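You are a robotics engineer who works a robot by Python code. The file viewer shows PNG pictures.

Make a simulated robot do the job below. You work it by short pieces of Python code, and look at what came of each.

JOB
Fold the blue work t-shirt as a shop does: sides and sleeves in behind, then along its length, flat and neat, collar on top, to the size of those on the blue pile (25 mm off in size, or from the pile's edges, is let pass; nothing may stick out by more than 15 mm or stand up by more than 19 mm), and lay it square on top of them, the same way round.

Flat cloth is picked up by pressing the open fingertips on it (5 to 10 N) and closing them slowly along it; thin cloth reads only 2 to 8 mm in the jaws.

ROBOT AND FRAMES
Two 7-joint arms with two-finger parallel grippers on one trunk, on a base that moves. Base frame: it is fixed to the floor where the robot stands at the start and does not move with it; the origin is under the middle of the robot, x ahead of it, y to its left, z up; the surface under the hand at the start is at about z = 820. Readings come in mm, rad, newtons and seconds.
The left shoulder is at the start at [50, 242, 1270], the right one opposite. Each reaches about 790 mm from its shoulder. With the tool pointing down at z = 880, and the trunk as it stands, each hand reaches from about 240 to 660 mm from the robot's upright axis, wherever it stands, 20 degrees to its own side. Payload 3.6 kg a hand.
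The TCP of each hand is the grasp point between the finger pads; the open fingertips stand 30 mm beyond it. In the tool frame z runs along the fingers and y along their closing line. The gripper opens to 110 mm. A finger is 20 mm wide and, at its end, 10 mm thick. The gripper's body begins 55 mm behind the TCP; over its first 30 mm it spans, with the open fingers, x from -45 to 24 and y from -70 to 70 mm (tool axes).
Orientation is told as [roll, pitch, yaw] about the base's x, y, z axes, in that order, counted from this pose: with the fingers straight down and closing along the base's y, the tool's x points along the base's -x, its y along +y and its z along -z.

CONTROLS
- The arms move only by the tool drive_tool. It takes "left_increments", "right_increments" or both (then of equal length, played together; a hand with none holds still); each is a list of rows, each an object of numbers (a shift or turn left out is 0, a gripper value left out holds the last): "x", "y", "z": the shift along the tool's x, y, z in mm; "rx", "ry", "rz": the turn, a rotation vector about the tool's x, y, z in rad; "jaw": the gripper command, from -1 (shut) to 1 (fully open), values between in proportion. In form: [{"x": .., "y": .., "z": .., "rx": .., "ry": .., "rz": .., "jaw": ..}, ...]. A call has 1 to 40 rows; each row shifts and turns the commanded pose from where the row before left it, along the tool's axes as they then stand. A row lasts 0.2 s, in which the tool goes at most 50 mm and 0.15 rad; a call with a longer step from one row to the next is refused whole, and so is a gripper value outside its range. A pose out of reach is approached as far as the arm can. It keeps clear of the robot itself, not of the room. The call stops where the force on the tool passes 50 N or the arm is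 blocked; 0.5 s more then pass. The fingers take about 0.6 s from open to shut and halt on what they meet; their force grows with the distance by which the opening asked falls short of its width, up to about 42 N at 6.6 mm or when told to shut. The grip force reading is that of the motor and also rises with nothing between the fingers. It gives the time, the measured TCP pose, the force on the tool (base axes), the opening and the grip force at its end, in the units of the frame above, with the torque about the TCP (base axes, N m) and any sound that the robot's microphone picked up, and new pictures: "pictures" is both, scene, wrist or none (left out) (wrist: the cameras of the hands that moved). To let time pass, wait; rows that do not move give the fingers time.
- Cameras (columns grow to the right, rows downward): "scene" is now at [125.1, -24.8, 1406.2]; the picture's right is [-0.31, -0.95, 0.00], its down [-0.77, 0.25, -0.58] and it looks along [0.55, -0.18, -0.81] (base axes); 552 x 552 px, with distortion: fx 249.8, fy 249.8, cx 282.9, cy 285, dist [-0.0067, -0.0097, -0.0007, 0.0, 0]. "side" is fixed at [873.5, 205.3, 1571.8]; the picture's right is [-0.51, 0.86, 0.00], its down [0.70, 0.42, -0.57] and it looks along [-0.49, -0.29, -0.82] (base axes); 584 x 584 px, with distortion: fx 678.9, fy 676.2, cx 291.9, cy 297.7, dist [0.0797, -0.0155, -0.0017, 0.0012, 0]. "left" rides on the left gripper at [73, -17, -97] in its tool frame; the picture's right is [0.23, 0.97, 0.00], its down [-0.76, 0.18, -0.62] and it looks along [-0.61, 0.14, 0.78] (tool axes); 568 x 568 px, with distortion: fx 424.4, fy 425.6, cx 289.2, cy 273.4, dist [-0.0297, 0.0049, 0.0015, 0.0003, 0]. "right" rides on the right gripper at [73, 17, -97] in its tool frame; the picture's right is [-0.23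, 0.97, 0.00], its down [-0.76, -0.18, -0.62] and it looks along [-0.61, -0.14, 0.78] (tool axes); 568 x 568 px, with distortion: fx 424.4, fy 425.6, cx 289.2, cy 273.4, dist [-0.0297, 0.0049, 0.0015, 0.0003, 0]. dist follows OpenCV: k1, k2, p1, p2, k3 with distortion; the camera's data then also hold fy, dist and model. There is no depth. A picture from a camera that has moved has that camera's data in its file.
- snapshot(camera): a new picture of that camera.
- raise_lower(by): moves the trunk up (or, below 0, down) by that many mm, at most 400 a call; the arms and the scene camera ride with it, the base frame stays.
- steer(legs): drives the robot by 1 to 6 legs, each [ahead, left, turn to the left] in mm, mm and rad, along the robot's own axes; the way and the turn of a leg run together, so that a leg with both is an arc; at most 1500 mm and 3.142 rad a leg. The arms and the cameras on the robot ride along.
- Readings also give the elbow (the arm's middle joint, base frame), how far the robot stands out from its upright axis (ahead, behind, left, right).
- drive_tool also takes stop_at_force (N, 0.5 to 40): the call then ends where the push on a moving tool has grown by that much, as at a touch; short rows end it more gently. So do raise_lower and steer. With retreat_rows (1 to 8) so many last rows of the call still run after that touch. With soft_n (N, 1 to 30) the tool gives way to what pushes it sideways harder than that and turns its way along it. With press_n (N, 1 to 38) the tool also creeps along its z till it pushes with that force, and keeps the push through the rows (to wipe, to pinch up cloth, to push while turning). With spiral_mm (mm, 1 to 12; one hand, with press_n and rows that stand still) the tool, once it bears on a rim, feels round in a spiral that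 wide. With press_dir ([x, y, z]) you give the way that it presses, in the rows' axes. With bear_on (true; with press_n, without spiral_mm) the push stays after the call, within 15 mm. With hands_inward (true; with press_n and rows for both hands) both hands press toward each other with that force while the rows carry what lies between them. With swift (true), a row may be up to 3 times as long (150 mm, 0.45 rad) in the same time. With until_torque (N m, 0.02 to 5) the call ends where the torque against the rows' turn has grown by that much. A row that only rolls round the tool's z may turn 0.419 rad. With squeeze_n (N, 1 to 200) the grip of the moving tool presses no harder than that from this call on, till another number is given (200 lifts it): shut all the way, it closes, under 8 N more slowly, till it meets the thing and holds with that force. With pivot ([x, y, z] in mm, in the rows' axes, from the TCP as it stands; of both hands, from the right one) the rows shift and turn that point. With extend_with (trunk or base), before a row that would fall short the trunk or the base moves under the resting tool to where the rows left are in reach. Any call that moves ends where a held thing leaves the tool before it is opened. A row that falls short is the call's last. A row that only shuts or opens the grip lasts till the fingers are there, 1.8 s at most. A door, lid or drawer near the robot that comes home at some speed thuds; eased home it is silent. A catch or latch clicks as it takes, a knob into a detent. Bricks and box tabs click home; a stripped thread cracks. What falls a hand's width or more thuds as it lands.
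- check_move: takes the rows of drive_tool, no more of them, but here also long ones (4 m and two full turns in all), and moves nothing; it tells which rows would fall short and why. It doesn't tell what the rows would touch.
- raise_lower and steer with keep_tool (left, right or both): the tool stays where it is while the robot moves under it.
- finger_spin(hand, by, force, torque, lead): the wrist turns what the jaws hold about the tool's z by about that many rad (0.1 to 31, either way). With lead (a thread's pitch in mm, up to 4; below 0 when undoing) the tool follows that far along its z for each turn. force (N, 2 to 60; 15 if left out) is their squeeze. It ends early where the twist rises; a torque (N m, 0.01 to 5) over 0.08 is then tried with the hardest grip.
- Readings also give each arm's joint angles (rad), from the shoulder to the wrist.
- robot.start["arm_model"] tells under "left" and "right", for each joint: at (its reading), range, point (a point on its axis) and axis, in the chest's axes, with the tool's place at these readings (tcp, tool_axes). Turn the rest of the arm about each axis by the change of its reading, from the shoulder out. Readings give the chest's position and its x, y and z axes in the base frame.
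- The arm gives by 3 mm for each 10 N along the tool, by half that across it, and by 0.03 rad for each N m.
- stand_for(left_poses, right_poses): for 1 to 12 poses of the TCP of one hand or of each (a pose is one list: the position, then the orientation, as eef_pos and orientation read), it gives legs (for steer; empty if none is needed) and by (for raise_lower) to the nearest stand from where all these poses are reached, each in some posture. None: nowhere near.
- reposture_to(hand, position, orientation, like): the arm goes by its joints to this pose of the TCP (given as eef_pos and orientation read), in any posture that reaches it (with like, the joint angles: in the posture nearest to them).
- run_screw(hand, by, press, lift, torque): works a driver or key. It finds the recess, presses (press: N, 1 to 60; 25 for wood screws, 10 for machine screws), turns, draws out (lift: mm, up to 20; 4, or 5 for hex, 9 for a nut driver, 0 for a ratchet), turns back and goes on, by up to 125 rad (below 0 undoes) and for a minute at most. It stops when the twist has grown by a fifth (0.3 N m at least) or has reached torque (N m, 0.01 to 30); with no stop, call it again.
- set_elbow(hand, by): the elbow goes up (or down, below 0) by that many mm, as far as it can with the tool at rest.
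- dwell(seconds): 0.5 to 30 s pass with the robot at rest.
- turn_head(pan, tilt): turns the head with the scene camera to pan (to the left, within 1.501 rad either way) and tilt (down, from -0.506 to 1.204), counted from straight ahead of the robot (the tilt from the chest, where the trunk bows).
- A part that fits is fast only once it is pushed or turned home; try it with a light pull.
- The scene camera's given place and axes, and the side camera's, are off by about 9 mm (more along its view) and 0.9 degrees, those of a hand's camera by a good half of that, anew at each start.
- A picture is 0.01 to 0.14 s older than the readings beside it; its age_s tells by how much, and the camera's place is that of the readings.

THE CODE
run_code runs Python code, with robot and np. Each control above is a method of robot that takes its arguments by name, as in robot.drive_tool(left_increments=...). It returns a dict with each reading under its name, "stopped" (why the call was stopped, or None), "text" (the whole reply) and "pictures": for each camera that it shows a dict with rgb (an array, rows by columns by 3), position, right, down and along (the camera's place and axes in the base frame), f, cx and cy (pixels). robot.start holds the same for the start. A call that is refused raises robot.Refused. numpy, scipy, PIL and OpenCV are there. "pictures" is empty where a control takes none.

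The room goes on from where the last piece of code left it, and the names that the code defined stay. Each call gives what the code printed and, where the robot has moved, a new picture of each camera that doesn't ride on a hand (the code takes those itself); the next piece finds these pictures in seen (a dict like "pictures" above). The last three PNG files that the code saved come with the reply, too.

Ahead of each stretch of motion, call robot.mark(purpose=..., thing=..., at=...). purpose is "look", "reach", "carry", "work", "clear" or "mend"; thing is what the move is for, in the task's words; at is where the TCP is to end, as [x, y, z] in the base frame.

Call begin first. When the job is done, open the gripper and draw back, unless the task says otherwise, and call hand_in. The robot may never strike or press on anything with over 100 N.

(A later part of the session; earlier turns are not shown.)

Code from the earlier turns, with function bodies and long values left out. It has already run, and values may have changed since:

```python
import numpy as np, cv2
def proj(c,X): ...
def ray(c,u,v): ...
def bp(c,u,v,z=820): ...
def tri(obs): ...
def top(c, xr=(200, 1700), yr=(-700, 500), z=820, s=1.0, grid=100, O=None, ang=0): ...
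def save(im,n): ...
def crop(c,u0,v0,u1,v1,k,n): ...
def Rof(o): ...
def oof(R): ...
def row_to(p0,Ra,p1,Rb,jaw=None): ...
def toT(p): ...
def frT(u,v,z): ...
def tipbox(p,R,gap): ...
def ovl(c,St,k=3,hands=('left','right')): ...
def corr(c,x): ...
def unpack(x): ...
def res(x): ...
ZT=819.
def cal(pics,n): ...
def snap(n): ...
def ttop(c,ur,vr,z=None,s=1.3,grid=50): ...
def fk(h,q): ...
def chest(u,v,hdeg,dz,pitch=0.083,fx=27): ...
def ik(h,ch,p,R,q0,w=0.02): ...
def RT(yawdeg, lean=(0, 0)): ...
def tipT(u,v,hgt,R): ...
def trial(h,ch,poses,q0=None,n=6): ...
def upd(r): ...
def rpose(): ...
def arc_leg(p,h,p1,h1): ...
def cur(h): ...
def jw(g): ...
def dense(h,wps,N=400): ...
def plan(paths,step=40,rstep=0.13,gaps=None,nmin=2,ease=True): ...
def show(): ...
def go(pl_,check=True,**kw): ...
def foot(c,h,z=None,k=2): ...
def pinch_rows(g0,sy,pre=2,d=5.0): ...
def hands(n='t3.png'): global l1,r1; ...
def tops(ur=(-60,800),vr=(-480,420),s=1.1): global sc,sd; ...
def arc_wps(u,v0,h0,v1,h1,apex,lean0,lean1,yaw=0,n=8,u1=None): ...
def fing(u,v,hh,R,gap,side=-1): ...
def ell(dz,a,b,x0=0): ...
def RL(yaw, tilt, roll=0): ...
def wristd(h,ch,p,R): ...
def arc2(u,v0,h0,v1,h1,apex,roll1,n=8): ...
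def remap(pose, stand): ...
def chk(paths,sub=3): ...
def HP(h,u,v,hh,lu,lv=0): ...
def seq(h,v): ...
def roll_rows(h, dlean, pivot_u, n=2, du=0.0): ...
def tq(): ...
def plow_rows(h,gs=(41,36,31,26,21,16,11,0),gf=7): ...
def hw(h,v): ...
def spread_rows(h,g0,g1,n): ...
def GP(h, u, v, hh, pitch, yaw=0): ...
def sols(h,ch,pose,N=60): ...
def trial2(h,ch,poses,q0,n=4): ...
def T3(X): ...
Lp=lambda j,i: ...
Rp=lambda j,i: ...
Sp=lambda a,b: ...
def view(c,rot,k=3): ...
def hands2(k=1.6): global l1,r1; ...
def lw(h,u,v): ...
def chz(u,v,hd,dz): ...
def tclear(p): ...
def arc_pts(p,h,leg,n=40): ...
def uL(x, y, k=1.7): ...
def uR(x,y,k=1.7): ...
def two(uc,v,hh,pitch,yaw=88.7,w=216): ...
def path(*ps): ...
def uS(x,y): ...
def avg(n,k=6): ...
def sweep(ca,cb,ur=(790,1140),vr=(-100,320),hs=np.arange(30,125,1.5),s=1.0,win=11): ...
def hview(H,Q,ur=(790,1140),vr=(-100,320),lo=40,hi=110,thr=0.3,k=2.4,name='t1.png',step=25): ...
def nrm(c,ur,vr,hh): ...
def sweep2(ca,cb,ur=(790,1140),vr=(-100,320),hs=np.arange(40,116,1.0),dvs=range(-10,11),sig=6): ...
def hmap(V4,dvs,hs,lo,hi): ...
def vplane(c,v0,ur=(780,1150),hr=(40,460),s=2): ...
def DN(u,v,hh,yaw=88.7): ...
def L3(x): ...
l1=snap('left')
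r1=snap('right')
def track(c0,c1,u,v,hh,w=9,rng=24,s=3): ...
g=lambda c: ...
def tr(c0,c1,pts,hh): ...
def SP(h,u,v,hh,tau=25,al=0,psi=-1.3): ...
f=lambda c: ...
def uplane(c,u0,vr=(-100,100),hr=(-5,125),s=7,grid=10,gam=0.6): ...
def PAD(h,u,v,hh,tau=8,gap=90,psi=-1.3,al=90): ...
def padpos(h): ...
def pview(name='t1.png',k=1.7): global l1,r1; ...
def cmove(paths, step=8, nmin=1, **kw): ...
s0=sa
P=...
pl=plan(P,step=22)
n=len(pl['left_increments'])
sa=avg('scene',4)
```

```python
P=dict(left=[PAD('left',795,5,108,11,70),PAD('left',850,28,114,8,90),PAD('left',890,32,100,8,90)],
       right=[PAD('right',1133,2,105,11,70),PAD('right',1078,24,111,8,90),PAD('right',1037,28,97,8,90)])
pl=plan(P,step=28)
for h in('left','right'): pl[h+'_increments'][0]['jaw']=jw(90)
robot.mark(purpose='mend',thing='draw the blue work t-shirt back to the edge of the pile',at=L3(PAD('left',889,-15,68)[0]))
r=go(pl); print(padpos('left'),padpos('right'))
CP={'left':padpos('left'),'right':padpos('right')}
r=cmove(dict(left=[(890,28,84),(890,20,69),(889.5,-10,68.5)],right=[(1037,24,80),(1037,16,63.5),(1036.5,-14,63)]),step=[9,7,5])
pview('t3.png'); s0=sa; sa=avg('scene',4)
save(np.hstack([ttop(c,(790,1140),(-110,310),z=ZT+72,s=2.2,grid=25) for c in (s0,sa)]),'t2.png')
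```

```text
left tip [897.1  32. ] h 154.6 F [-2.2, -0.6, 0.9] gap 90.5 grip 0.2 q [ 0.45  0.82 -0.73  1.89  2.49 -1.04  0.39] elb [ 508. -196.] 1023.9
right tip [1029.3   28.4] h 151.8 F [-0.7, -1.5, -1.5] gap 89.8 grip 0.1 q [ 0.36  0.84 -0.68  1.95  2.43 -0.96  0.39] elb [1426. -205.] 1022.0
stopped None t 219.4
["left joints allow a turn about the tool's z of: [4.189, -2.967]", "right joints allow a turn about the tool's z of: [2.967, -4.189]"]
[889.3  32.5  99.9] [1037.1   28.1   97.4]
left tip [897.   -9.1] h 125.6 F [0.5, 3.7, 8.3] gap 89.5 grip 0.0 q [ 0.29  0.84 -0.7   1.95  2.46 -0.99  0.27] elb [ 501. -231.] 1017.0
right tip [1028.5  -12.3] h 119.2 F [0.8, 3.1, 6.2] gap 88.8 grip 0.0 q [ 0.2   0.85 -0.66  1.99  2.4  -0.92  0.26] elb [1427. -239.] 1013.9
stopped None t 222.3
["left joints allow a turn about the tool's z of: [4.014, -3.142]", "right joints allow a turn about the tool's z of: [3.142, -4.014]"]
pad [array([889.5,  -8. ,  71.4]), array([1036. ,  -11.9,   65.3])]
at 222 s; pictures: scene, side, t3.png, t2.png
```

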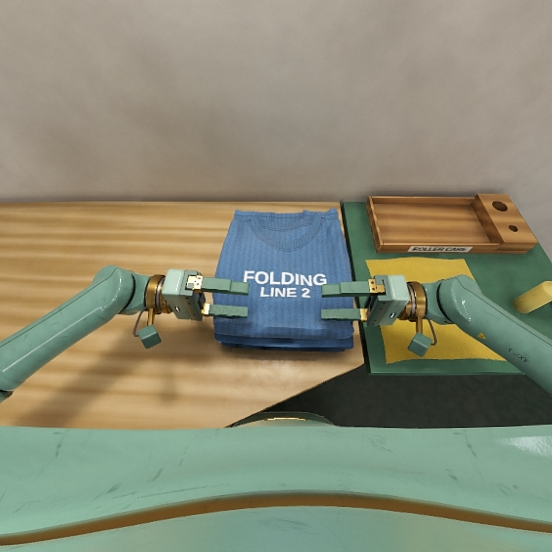

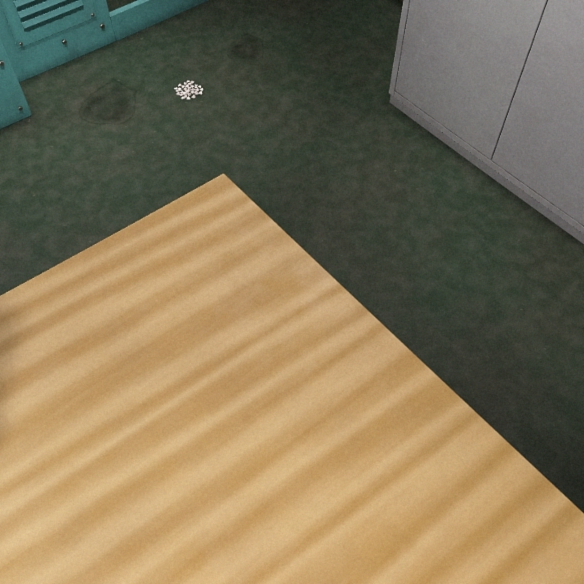

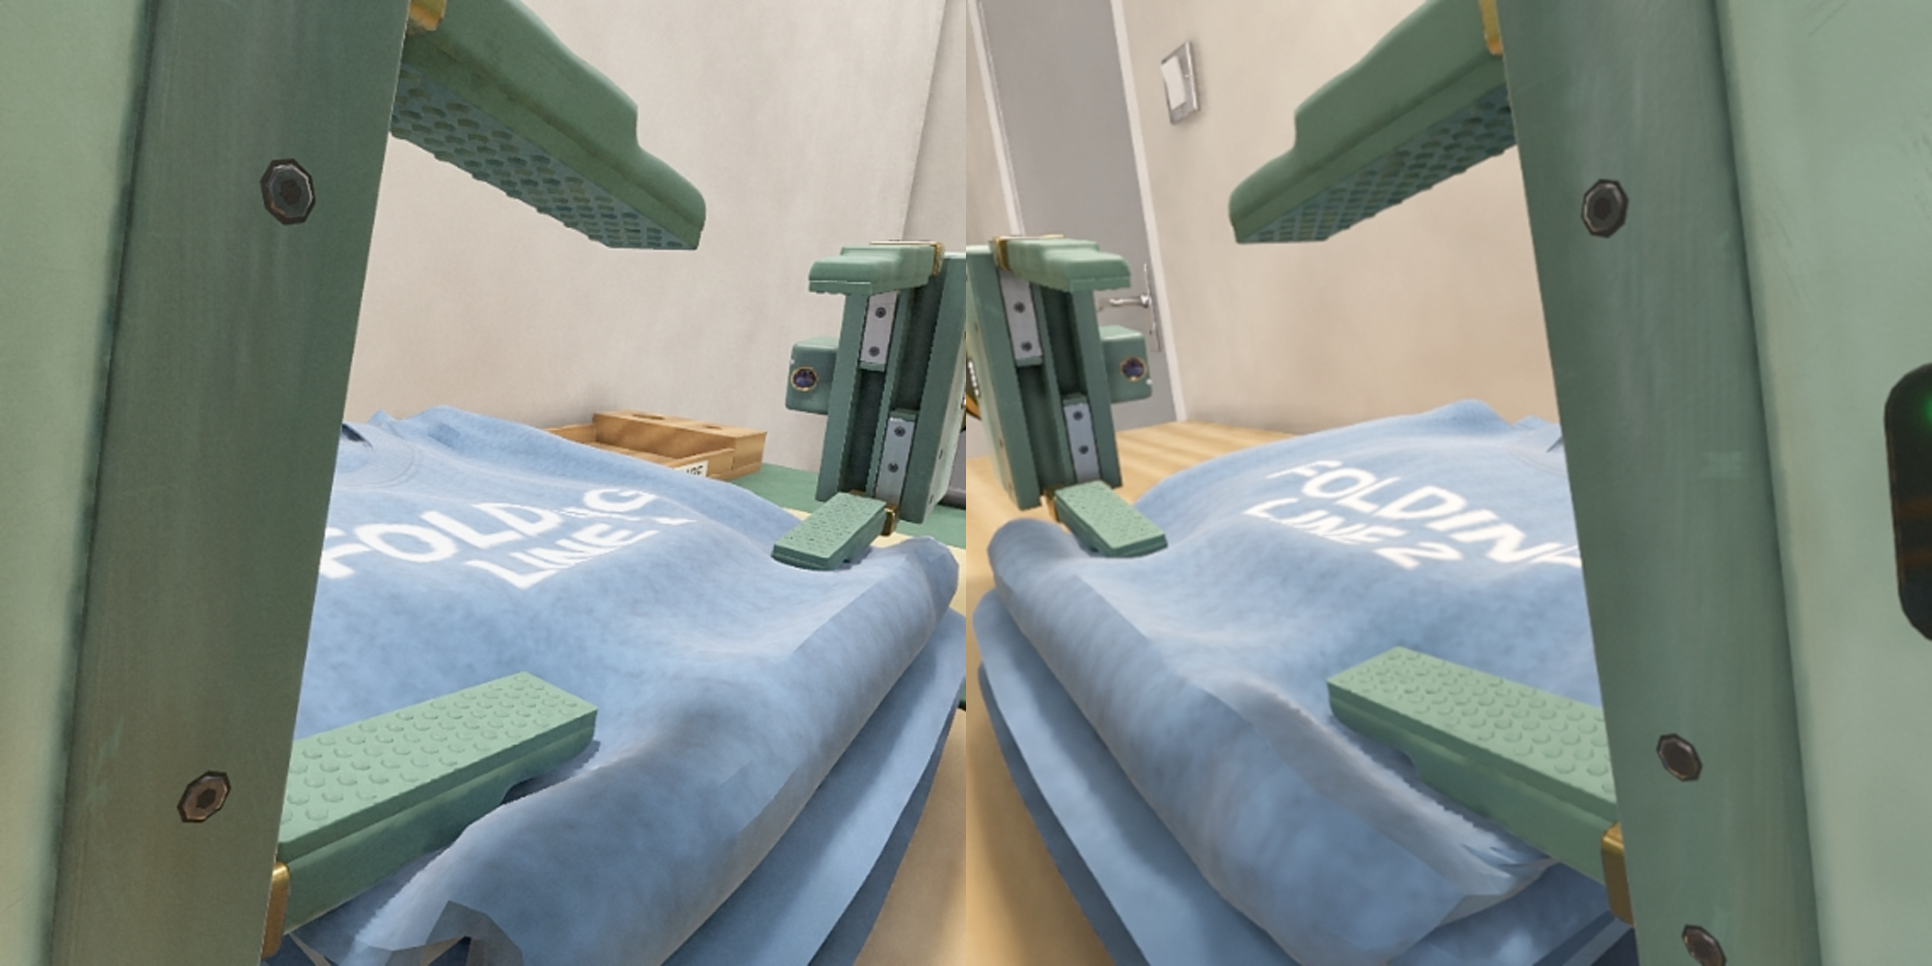

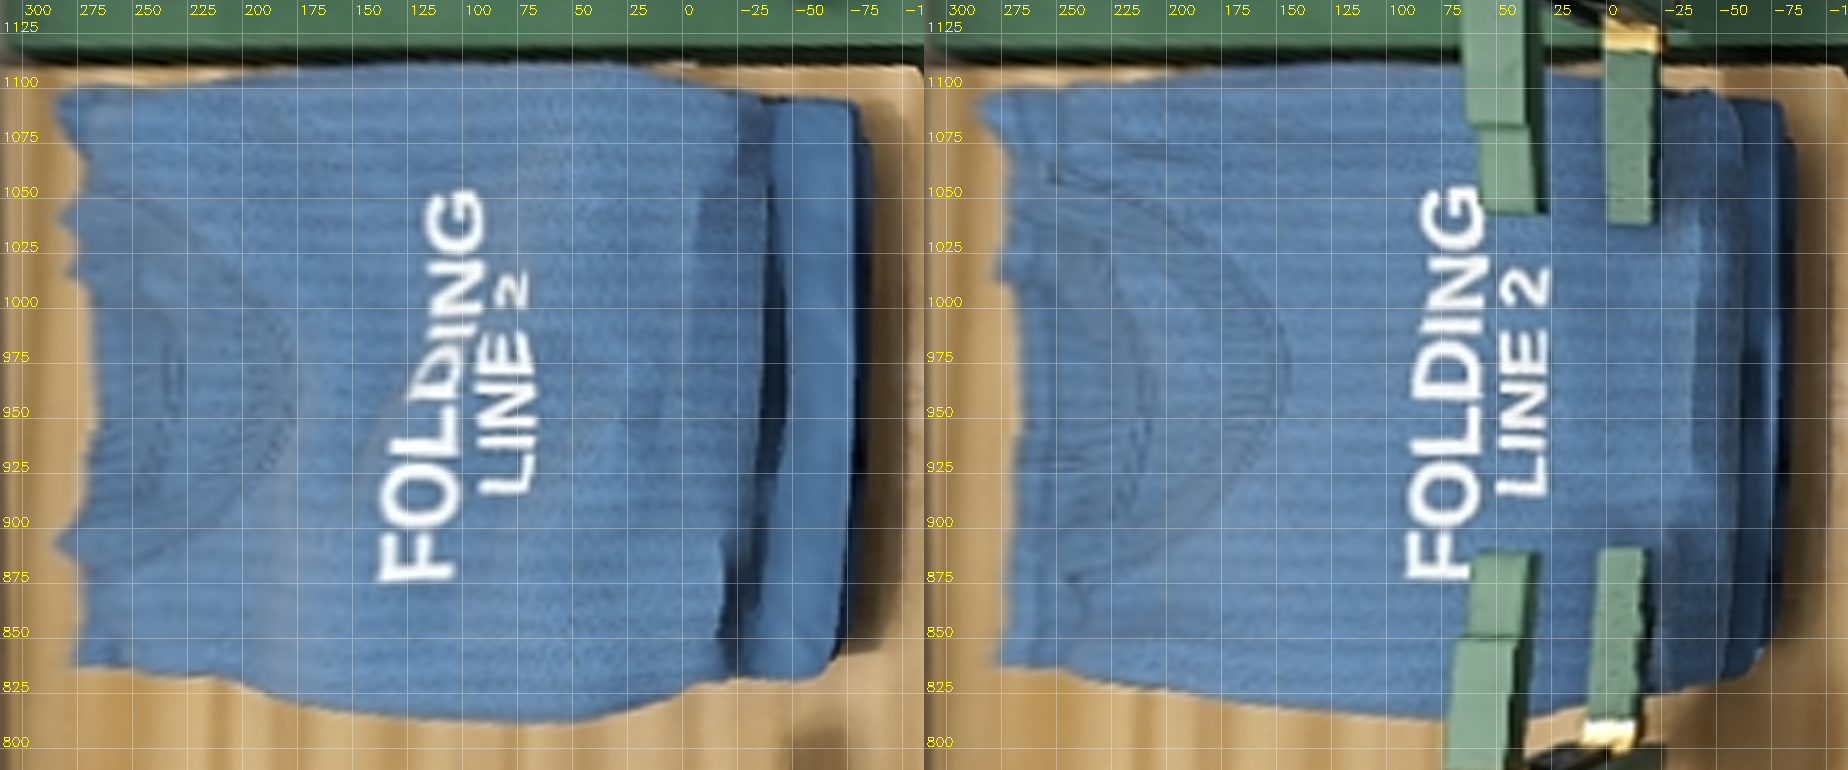

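```python
r=cmove(dict(left=[(889,-26,68)],right=[(1036,-30,62.5)]),step=4)
pview('t3.png'); s0=sa; sa=avg('scene',4)
save(np.hstack([ttop(c,(790,1140),(-110,310),z=ZT+72,s=2.2,grid=25) for c in (s0,sa)]),'t2.png')
```

```text
left tip [896.7 -24.7] h 125.5 F [0.1, 3.9, 8.0] gap 89.5 grip 0.0 q [ 0.24  0.87 -0.7   2.    2.44 -0.96  0.26] elb [ 496. -241.] 1019.7
right tip [1028.8  -28.4] h 118.9 F [0.6, 3.3, 6.2] gap 88.8 grip 0.0 q [ 0.15  0.87 -0.65  2.04  2.39 -0.89  0.24] elb [1433. -251.] 1017.0
stopped None t 223.8
["left joints allow a turn about the tool's z of: [4.014, -3.142]", "right joints allow a turn about the tool's z of: [3.142, -4.014]"]
pad [array([889.2, -23.7,  71.3]), array([1036.4,  -28. ,   65.1])]
at 225 s; pictures: scene, side, t3.png, t2.png
```

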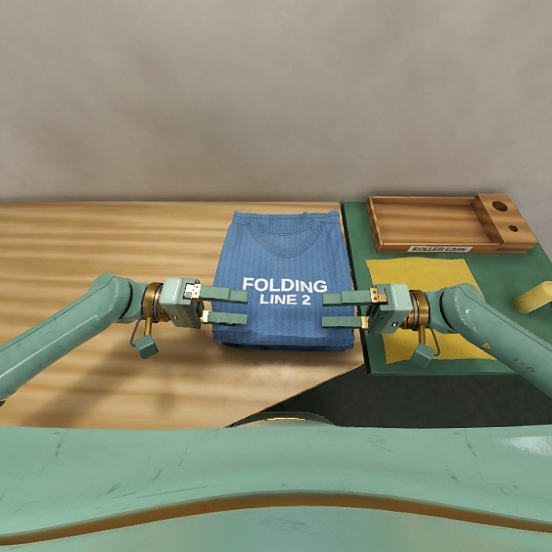

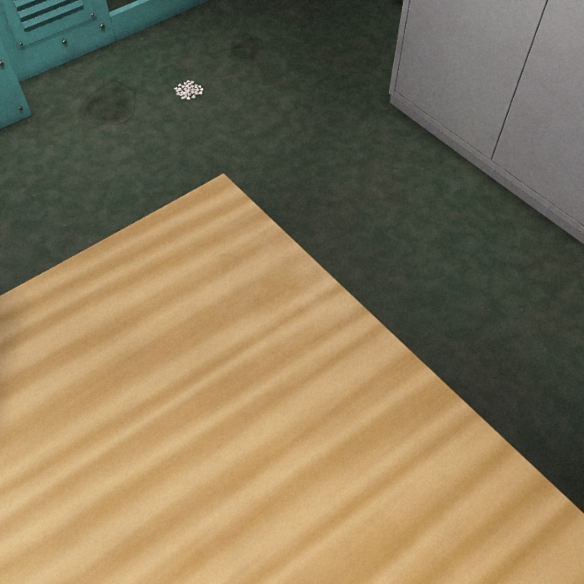

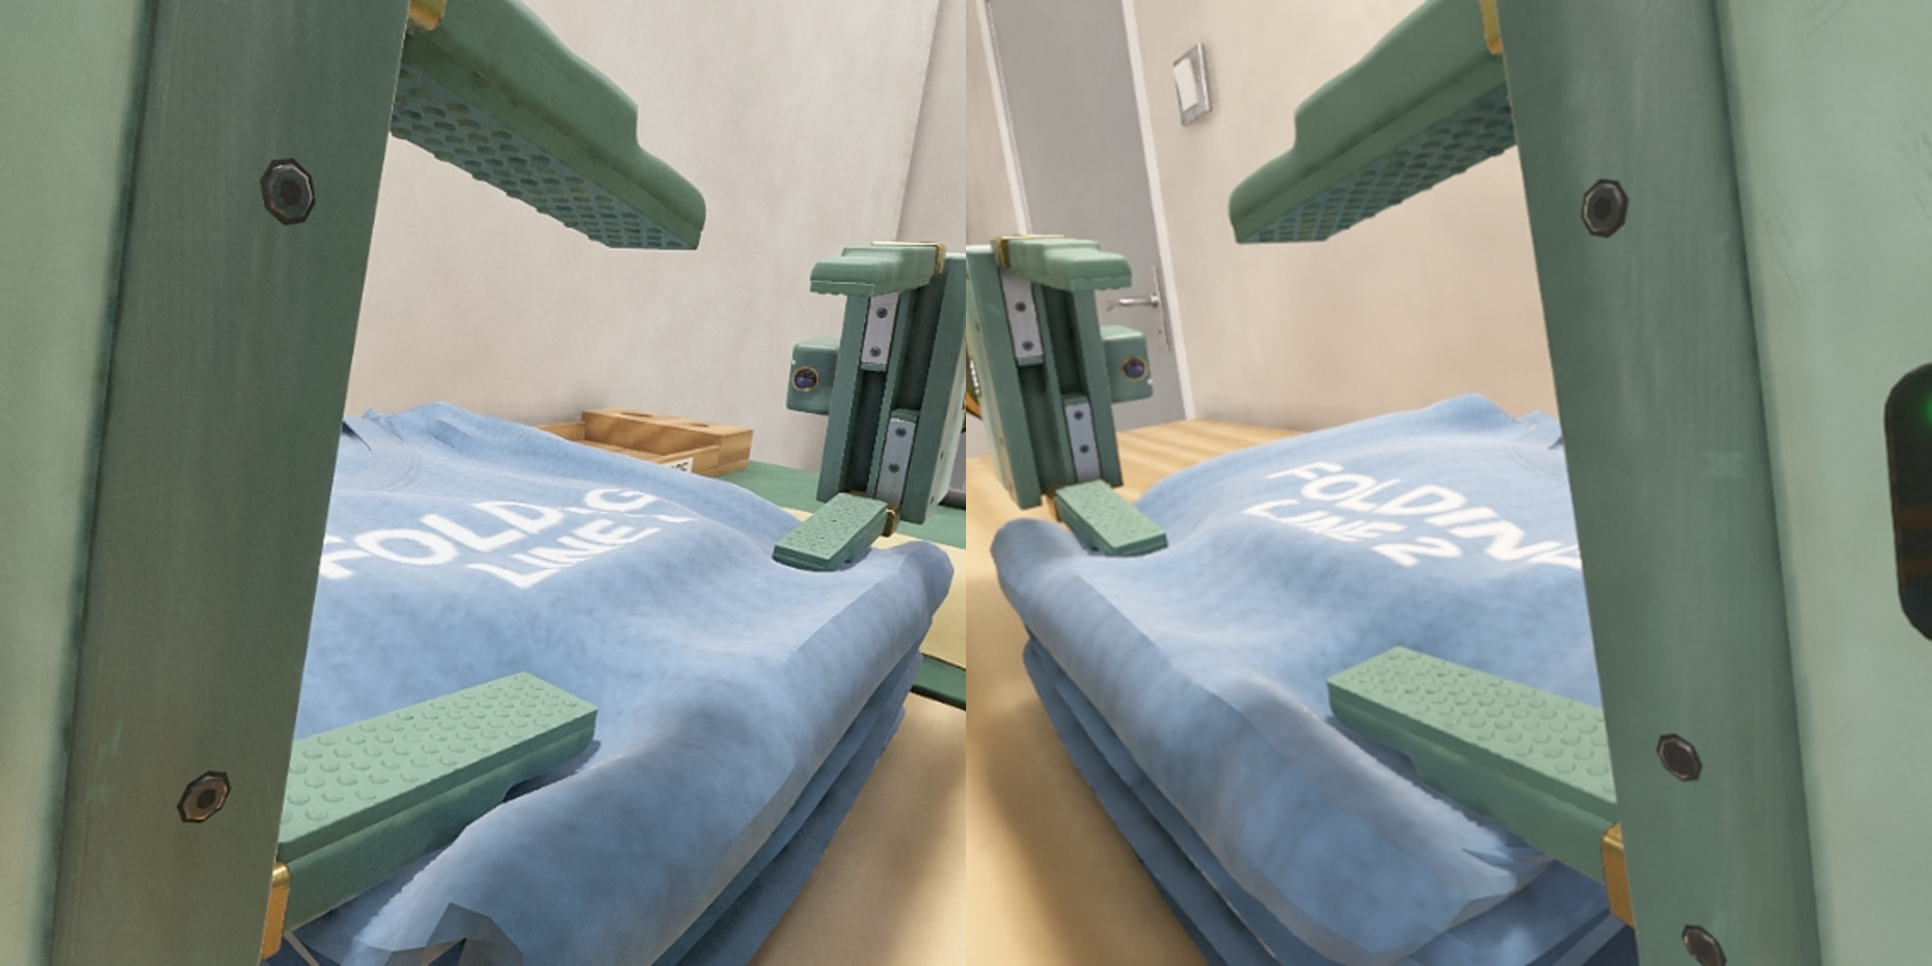

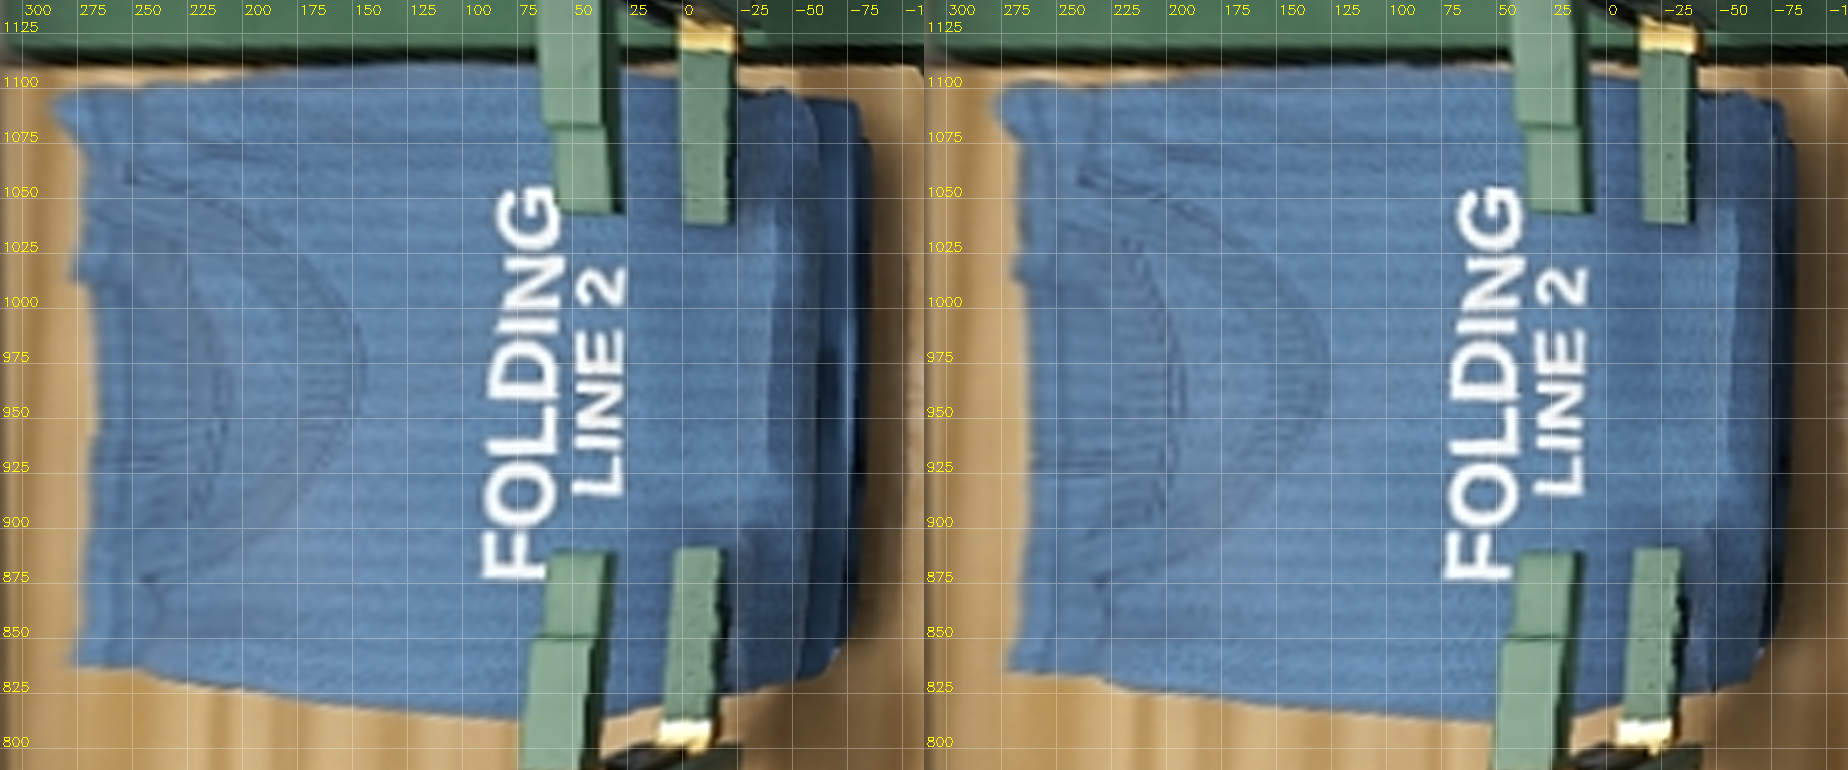

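```python
r=cmove(dict(left=[(888.5,-38,68)],right=[(1035.5,-43,62.5)]),step=4)
s0=avg('scene',4)
robot.mark(purpose='work',thing='roll the fold of the blue work t-shirt to lengthen it',at=L3(PAD('left',889,-4,68)[0]))
r=cmove(dict(left=[(889,-4,68)],right=[(1036,-9,62.5)]),step=5)
pview('t3.png'); sa=avg('scene',4)
save(np.hstack([ttop(c,(790,1140),(-110,310),z=ZT+72,s=2.2,grid=25) for c in (s0,sa)]),'t2.png')
```

```text
left tip [896.5 -36.7] h 125.7 F [-0.1, 3.9, 8.0] gap 89.5 grip 0.2 q [ 0.22  0.9  -0.71  2.04  2.44 -0.92  0.22] elb [ 490. -248.] 1024.9
right tip [1028.3  -41.3] h 118.9 F [1.0, 3.3, 6.2] gap 88.8 grip 0.1 q [ 0.11  0.89 -0.64  2.08  2.37 -0.86  0.22] elb [1437. -259.] 1019.9
stopped None t 225.9
["left joints allow a turn about the tool's z of: [4.014, -3.142]", "right joints allow a turn about the tool's z of: [3.316, -4.014]"]
pad [array([889. , -35.7,  71.5]), array([1035.9,  -40.9,   65.1])]
left tip [897.4  -8. ] h 125.3 F [-4.1, -5.8, 9.9] gap 89.5 grip 0.0 q [ 0.32  0.84 -0.73  1.94  2.48 -1.    0.28] elb [ 501. -225.] 1018.0
right tip [1027.9  -12.2] h 118.8 F [-1.9, -4.8, 5.6] gap 88.8 grip 0.0 q [ 0.22  0.84 -0.66  1.98  2.41 -0.93  0.28] elb [1427. -236.] 1012.9
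stopped None t 228.2
["left joints allow a turn about the tool's z of: [4.014, -3.142]", "right joints allow a turn about the tool's z of: [3.142, -4.014]"]
pad [array([889.8,  -8. ,  71. ]), array([1035.5,  -12.8,   65. ])]
at 228 s; pictures: scene, side, t3.png, t2.png
```

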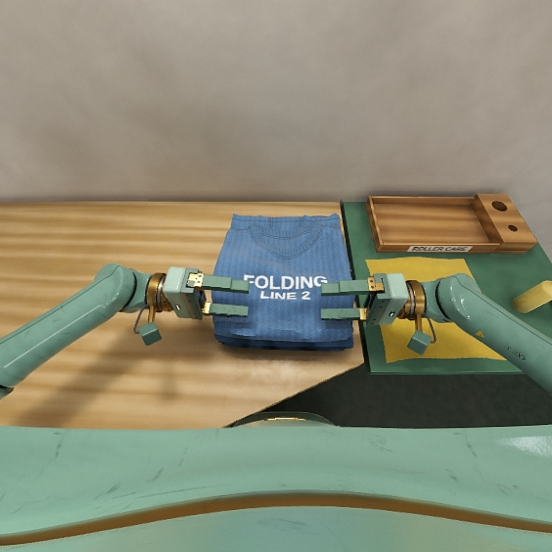

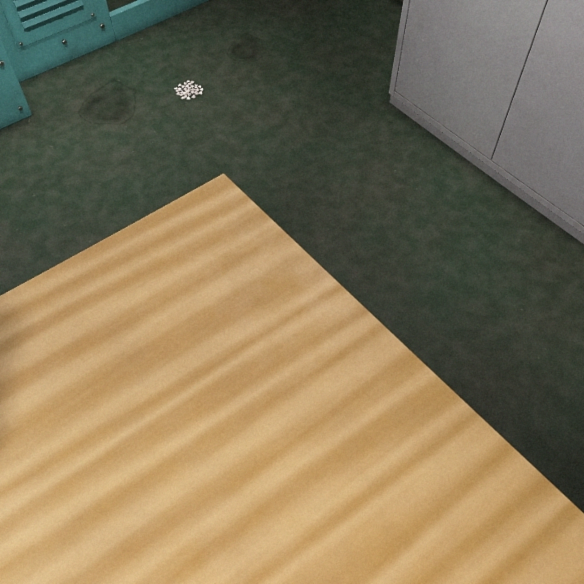

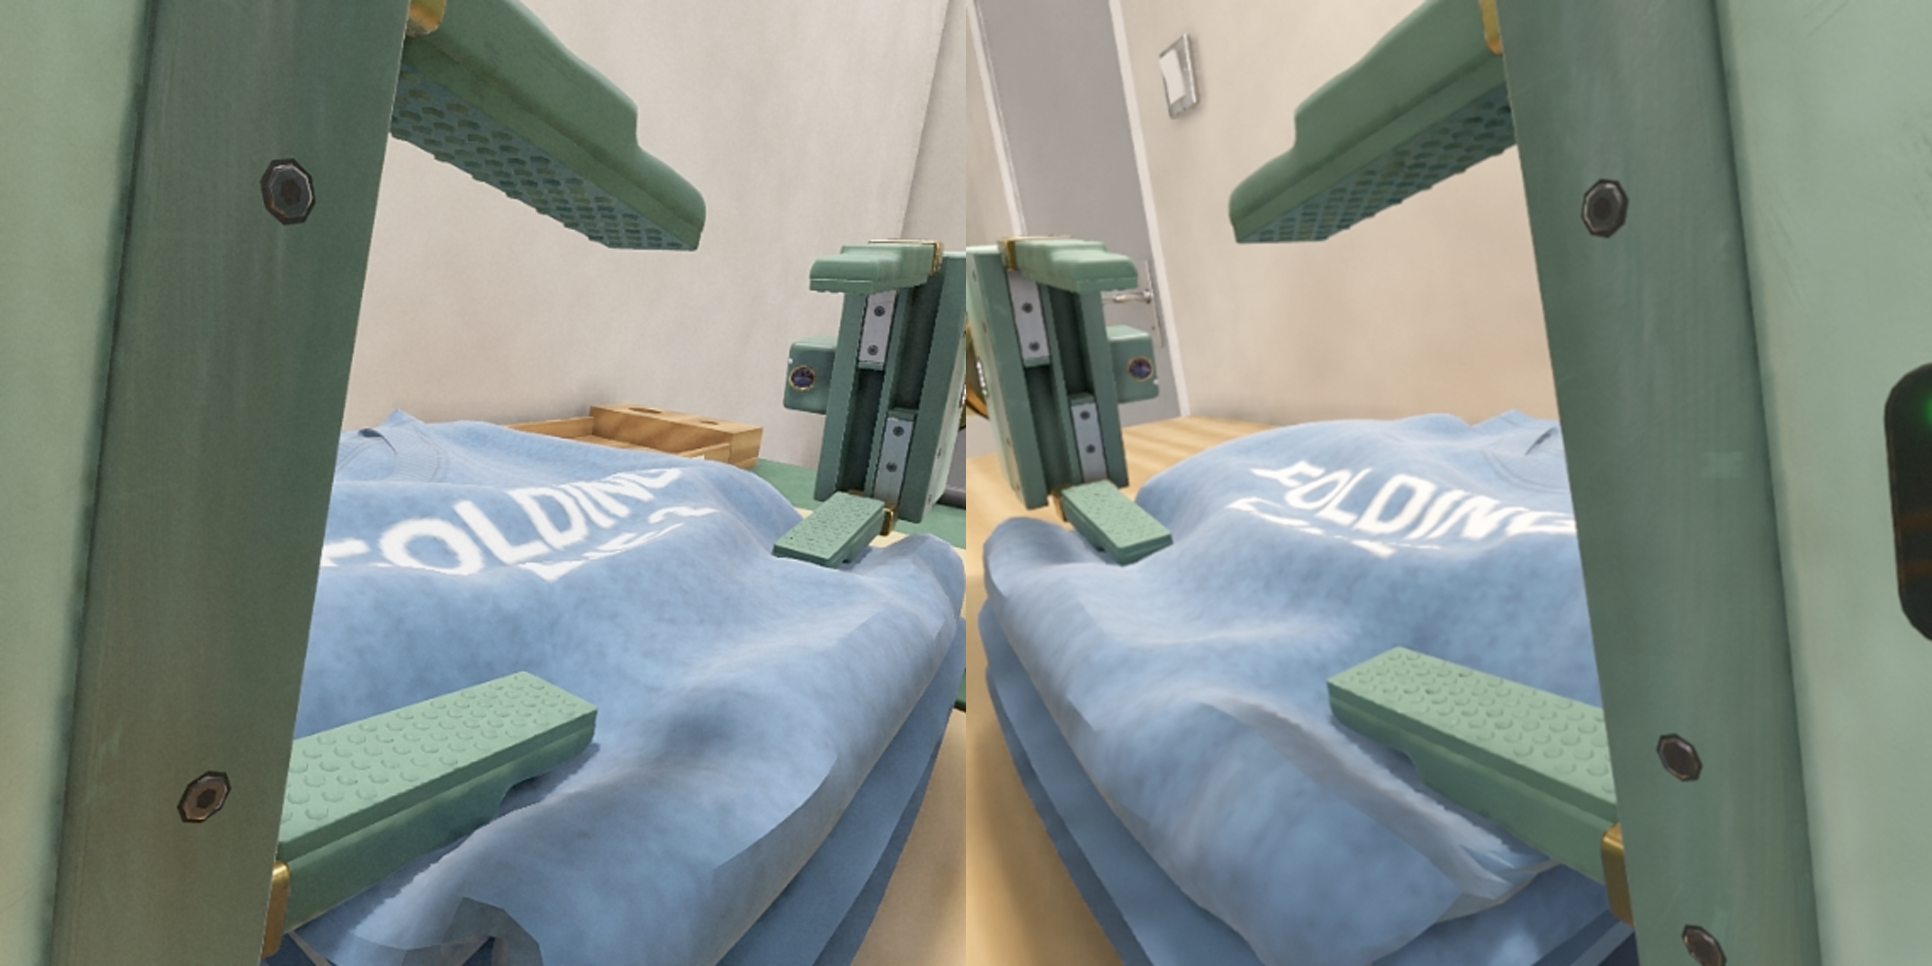

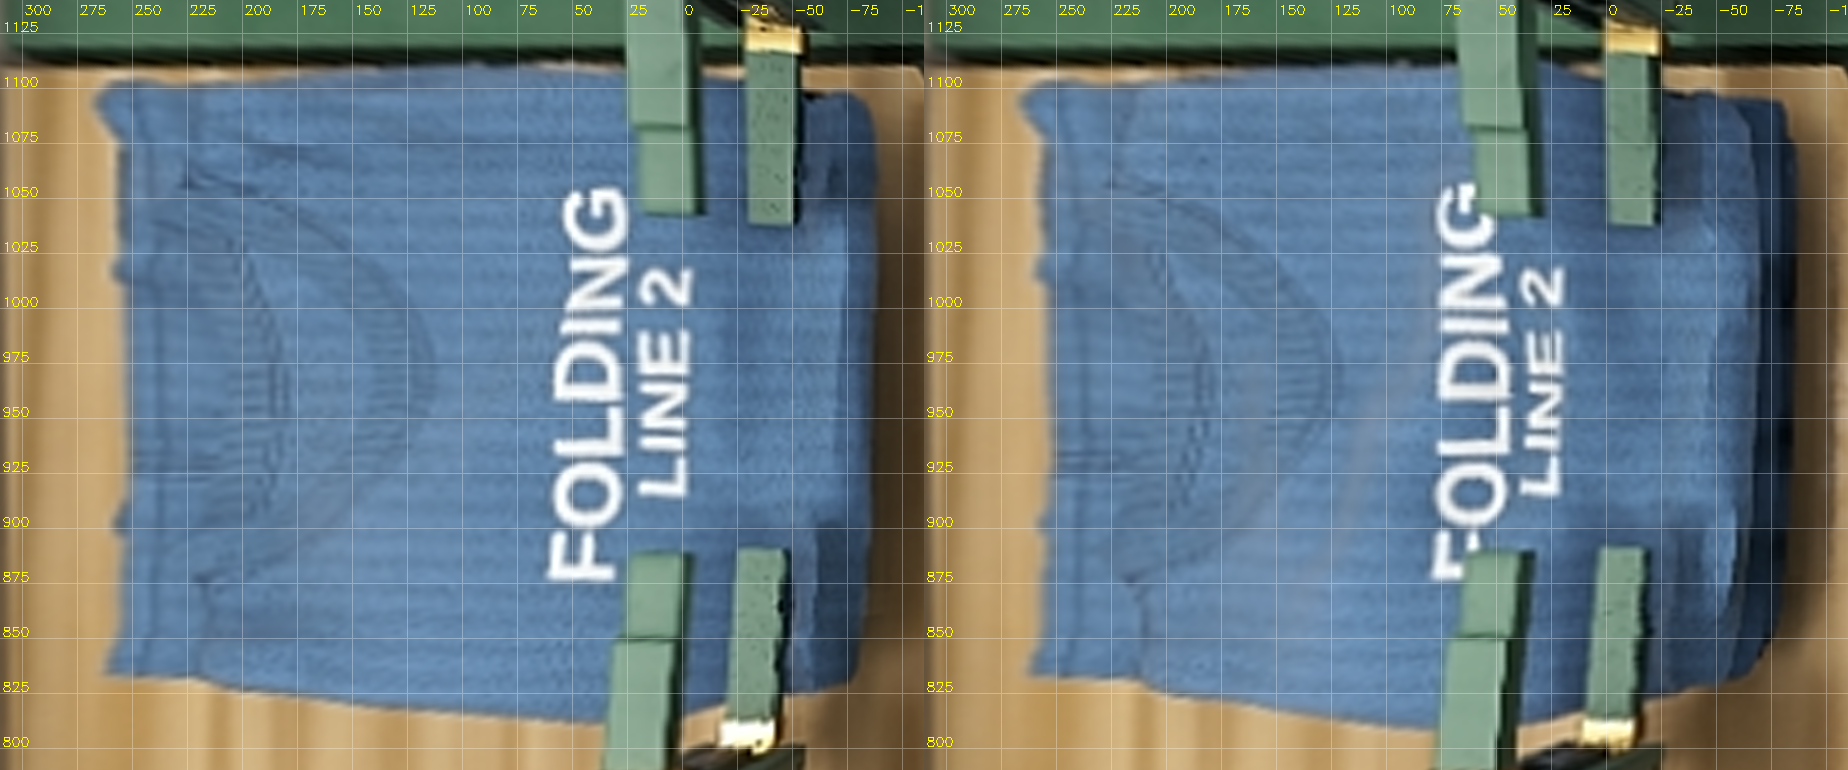

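```python
robot.mark(purpose='work',thing='press the fold of the blue work t-shirt flat',at=L3(PAD('left',889,-36,68)[0]))
r=cmove(dict(left=[(889,-6,88),(889,-25,104),(889,-51,100)],right=[(1036,-11,83),(1036,-30,99),(1036,-57,95)]),step=18)
pview('t1.png'); s0=avg('scene',4)
r=cmove(dict(left=[(889,-51,90),(889,-46,81),(889,-40,73),(889,-35,67.5)],right=[(1036,-57,85),(1036,-52,76),(1036,-46,68),(1036,-41,62)]),step=6)
pview('t3.png'); sa=avg('scene',4)
save(np.hstack([ttop(c,(790,1140),(-110,310),z=ZT+70,s=2.2,grid=25) for c in (s0,sa)]),'t2.png')
```

```text
left tip [897.5 -52.3] h 154.6 F [-1.9, -0.5, 0.7] gap 90.5 grip 0.0 q [ 0.21  0.97 -0.69  2.17  2.41 -0.86  0.3 ] elb [ 477. -251.] 1041.2
right tip [1028.4  -57.4] h 148.5 F [-0.3, -1.3, -1.5] gap 89.8 grip 0.0 q [ 0.09  0.96 -0.62  2.21  2.34 -0.79  0.29] elb [1453. -262.] 1038.0
stopped None t 229.8
["left joints allow a turn about the tool's z of: [4.189, -3.142]", "right joints allow a turn about the tool's z of: [3.316, -4.014]"]
pad [array([889.8, -51.8,  99.9]), array([1036.1,  -57.7,   94.1])]
left tip [897.4 -38.1] h 124.5 F [-3.3, -5.4, 10.6] gap 89.3 grip 0.2 q [ 0.22  0.89 -0.71  2.03  2.45 -0.94  0.24] elb [ 492. -247.] 1023.0
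right tip [1028.2  -43.7] h 117.1 F [-2.1, -4.7, 4.8] gap 88.8 grip 0.1 q [ 0.11  0.88 -0.64  2.07  2.38 -0.87  0.23] elb [1436. -260.] 1018.9
stopped None t 231.9
["left joints allow a turn about the tool's z of: [4.014, -3.142]", "right joints allow a turn about the tool's z of: [3.316, -4.014]"]
pad [array([889.9, -37.8,  70.3]), array([1035.8,  -44.1,   63.2])]
at 232 s; pictures: scene, side, t1.png, t3.png, t2.png
```

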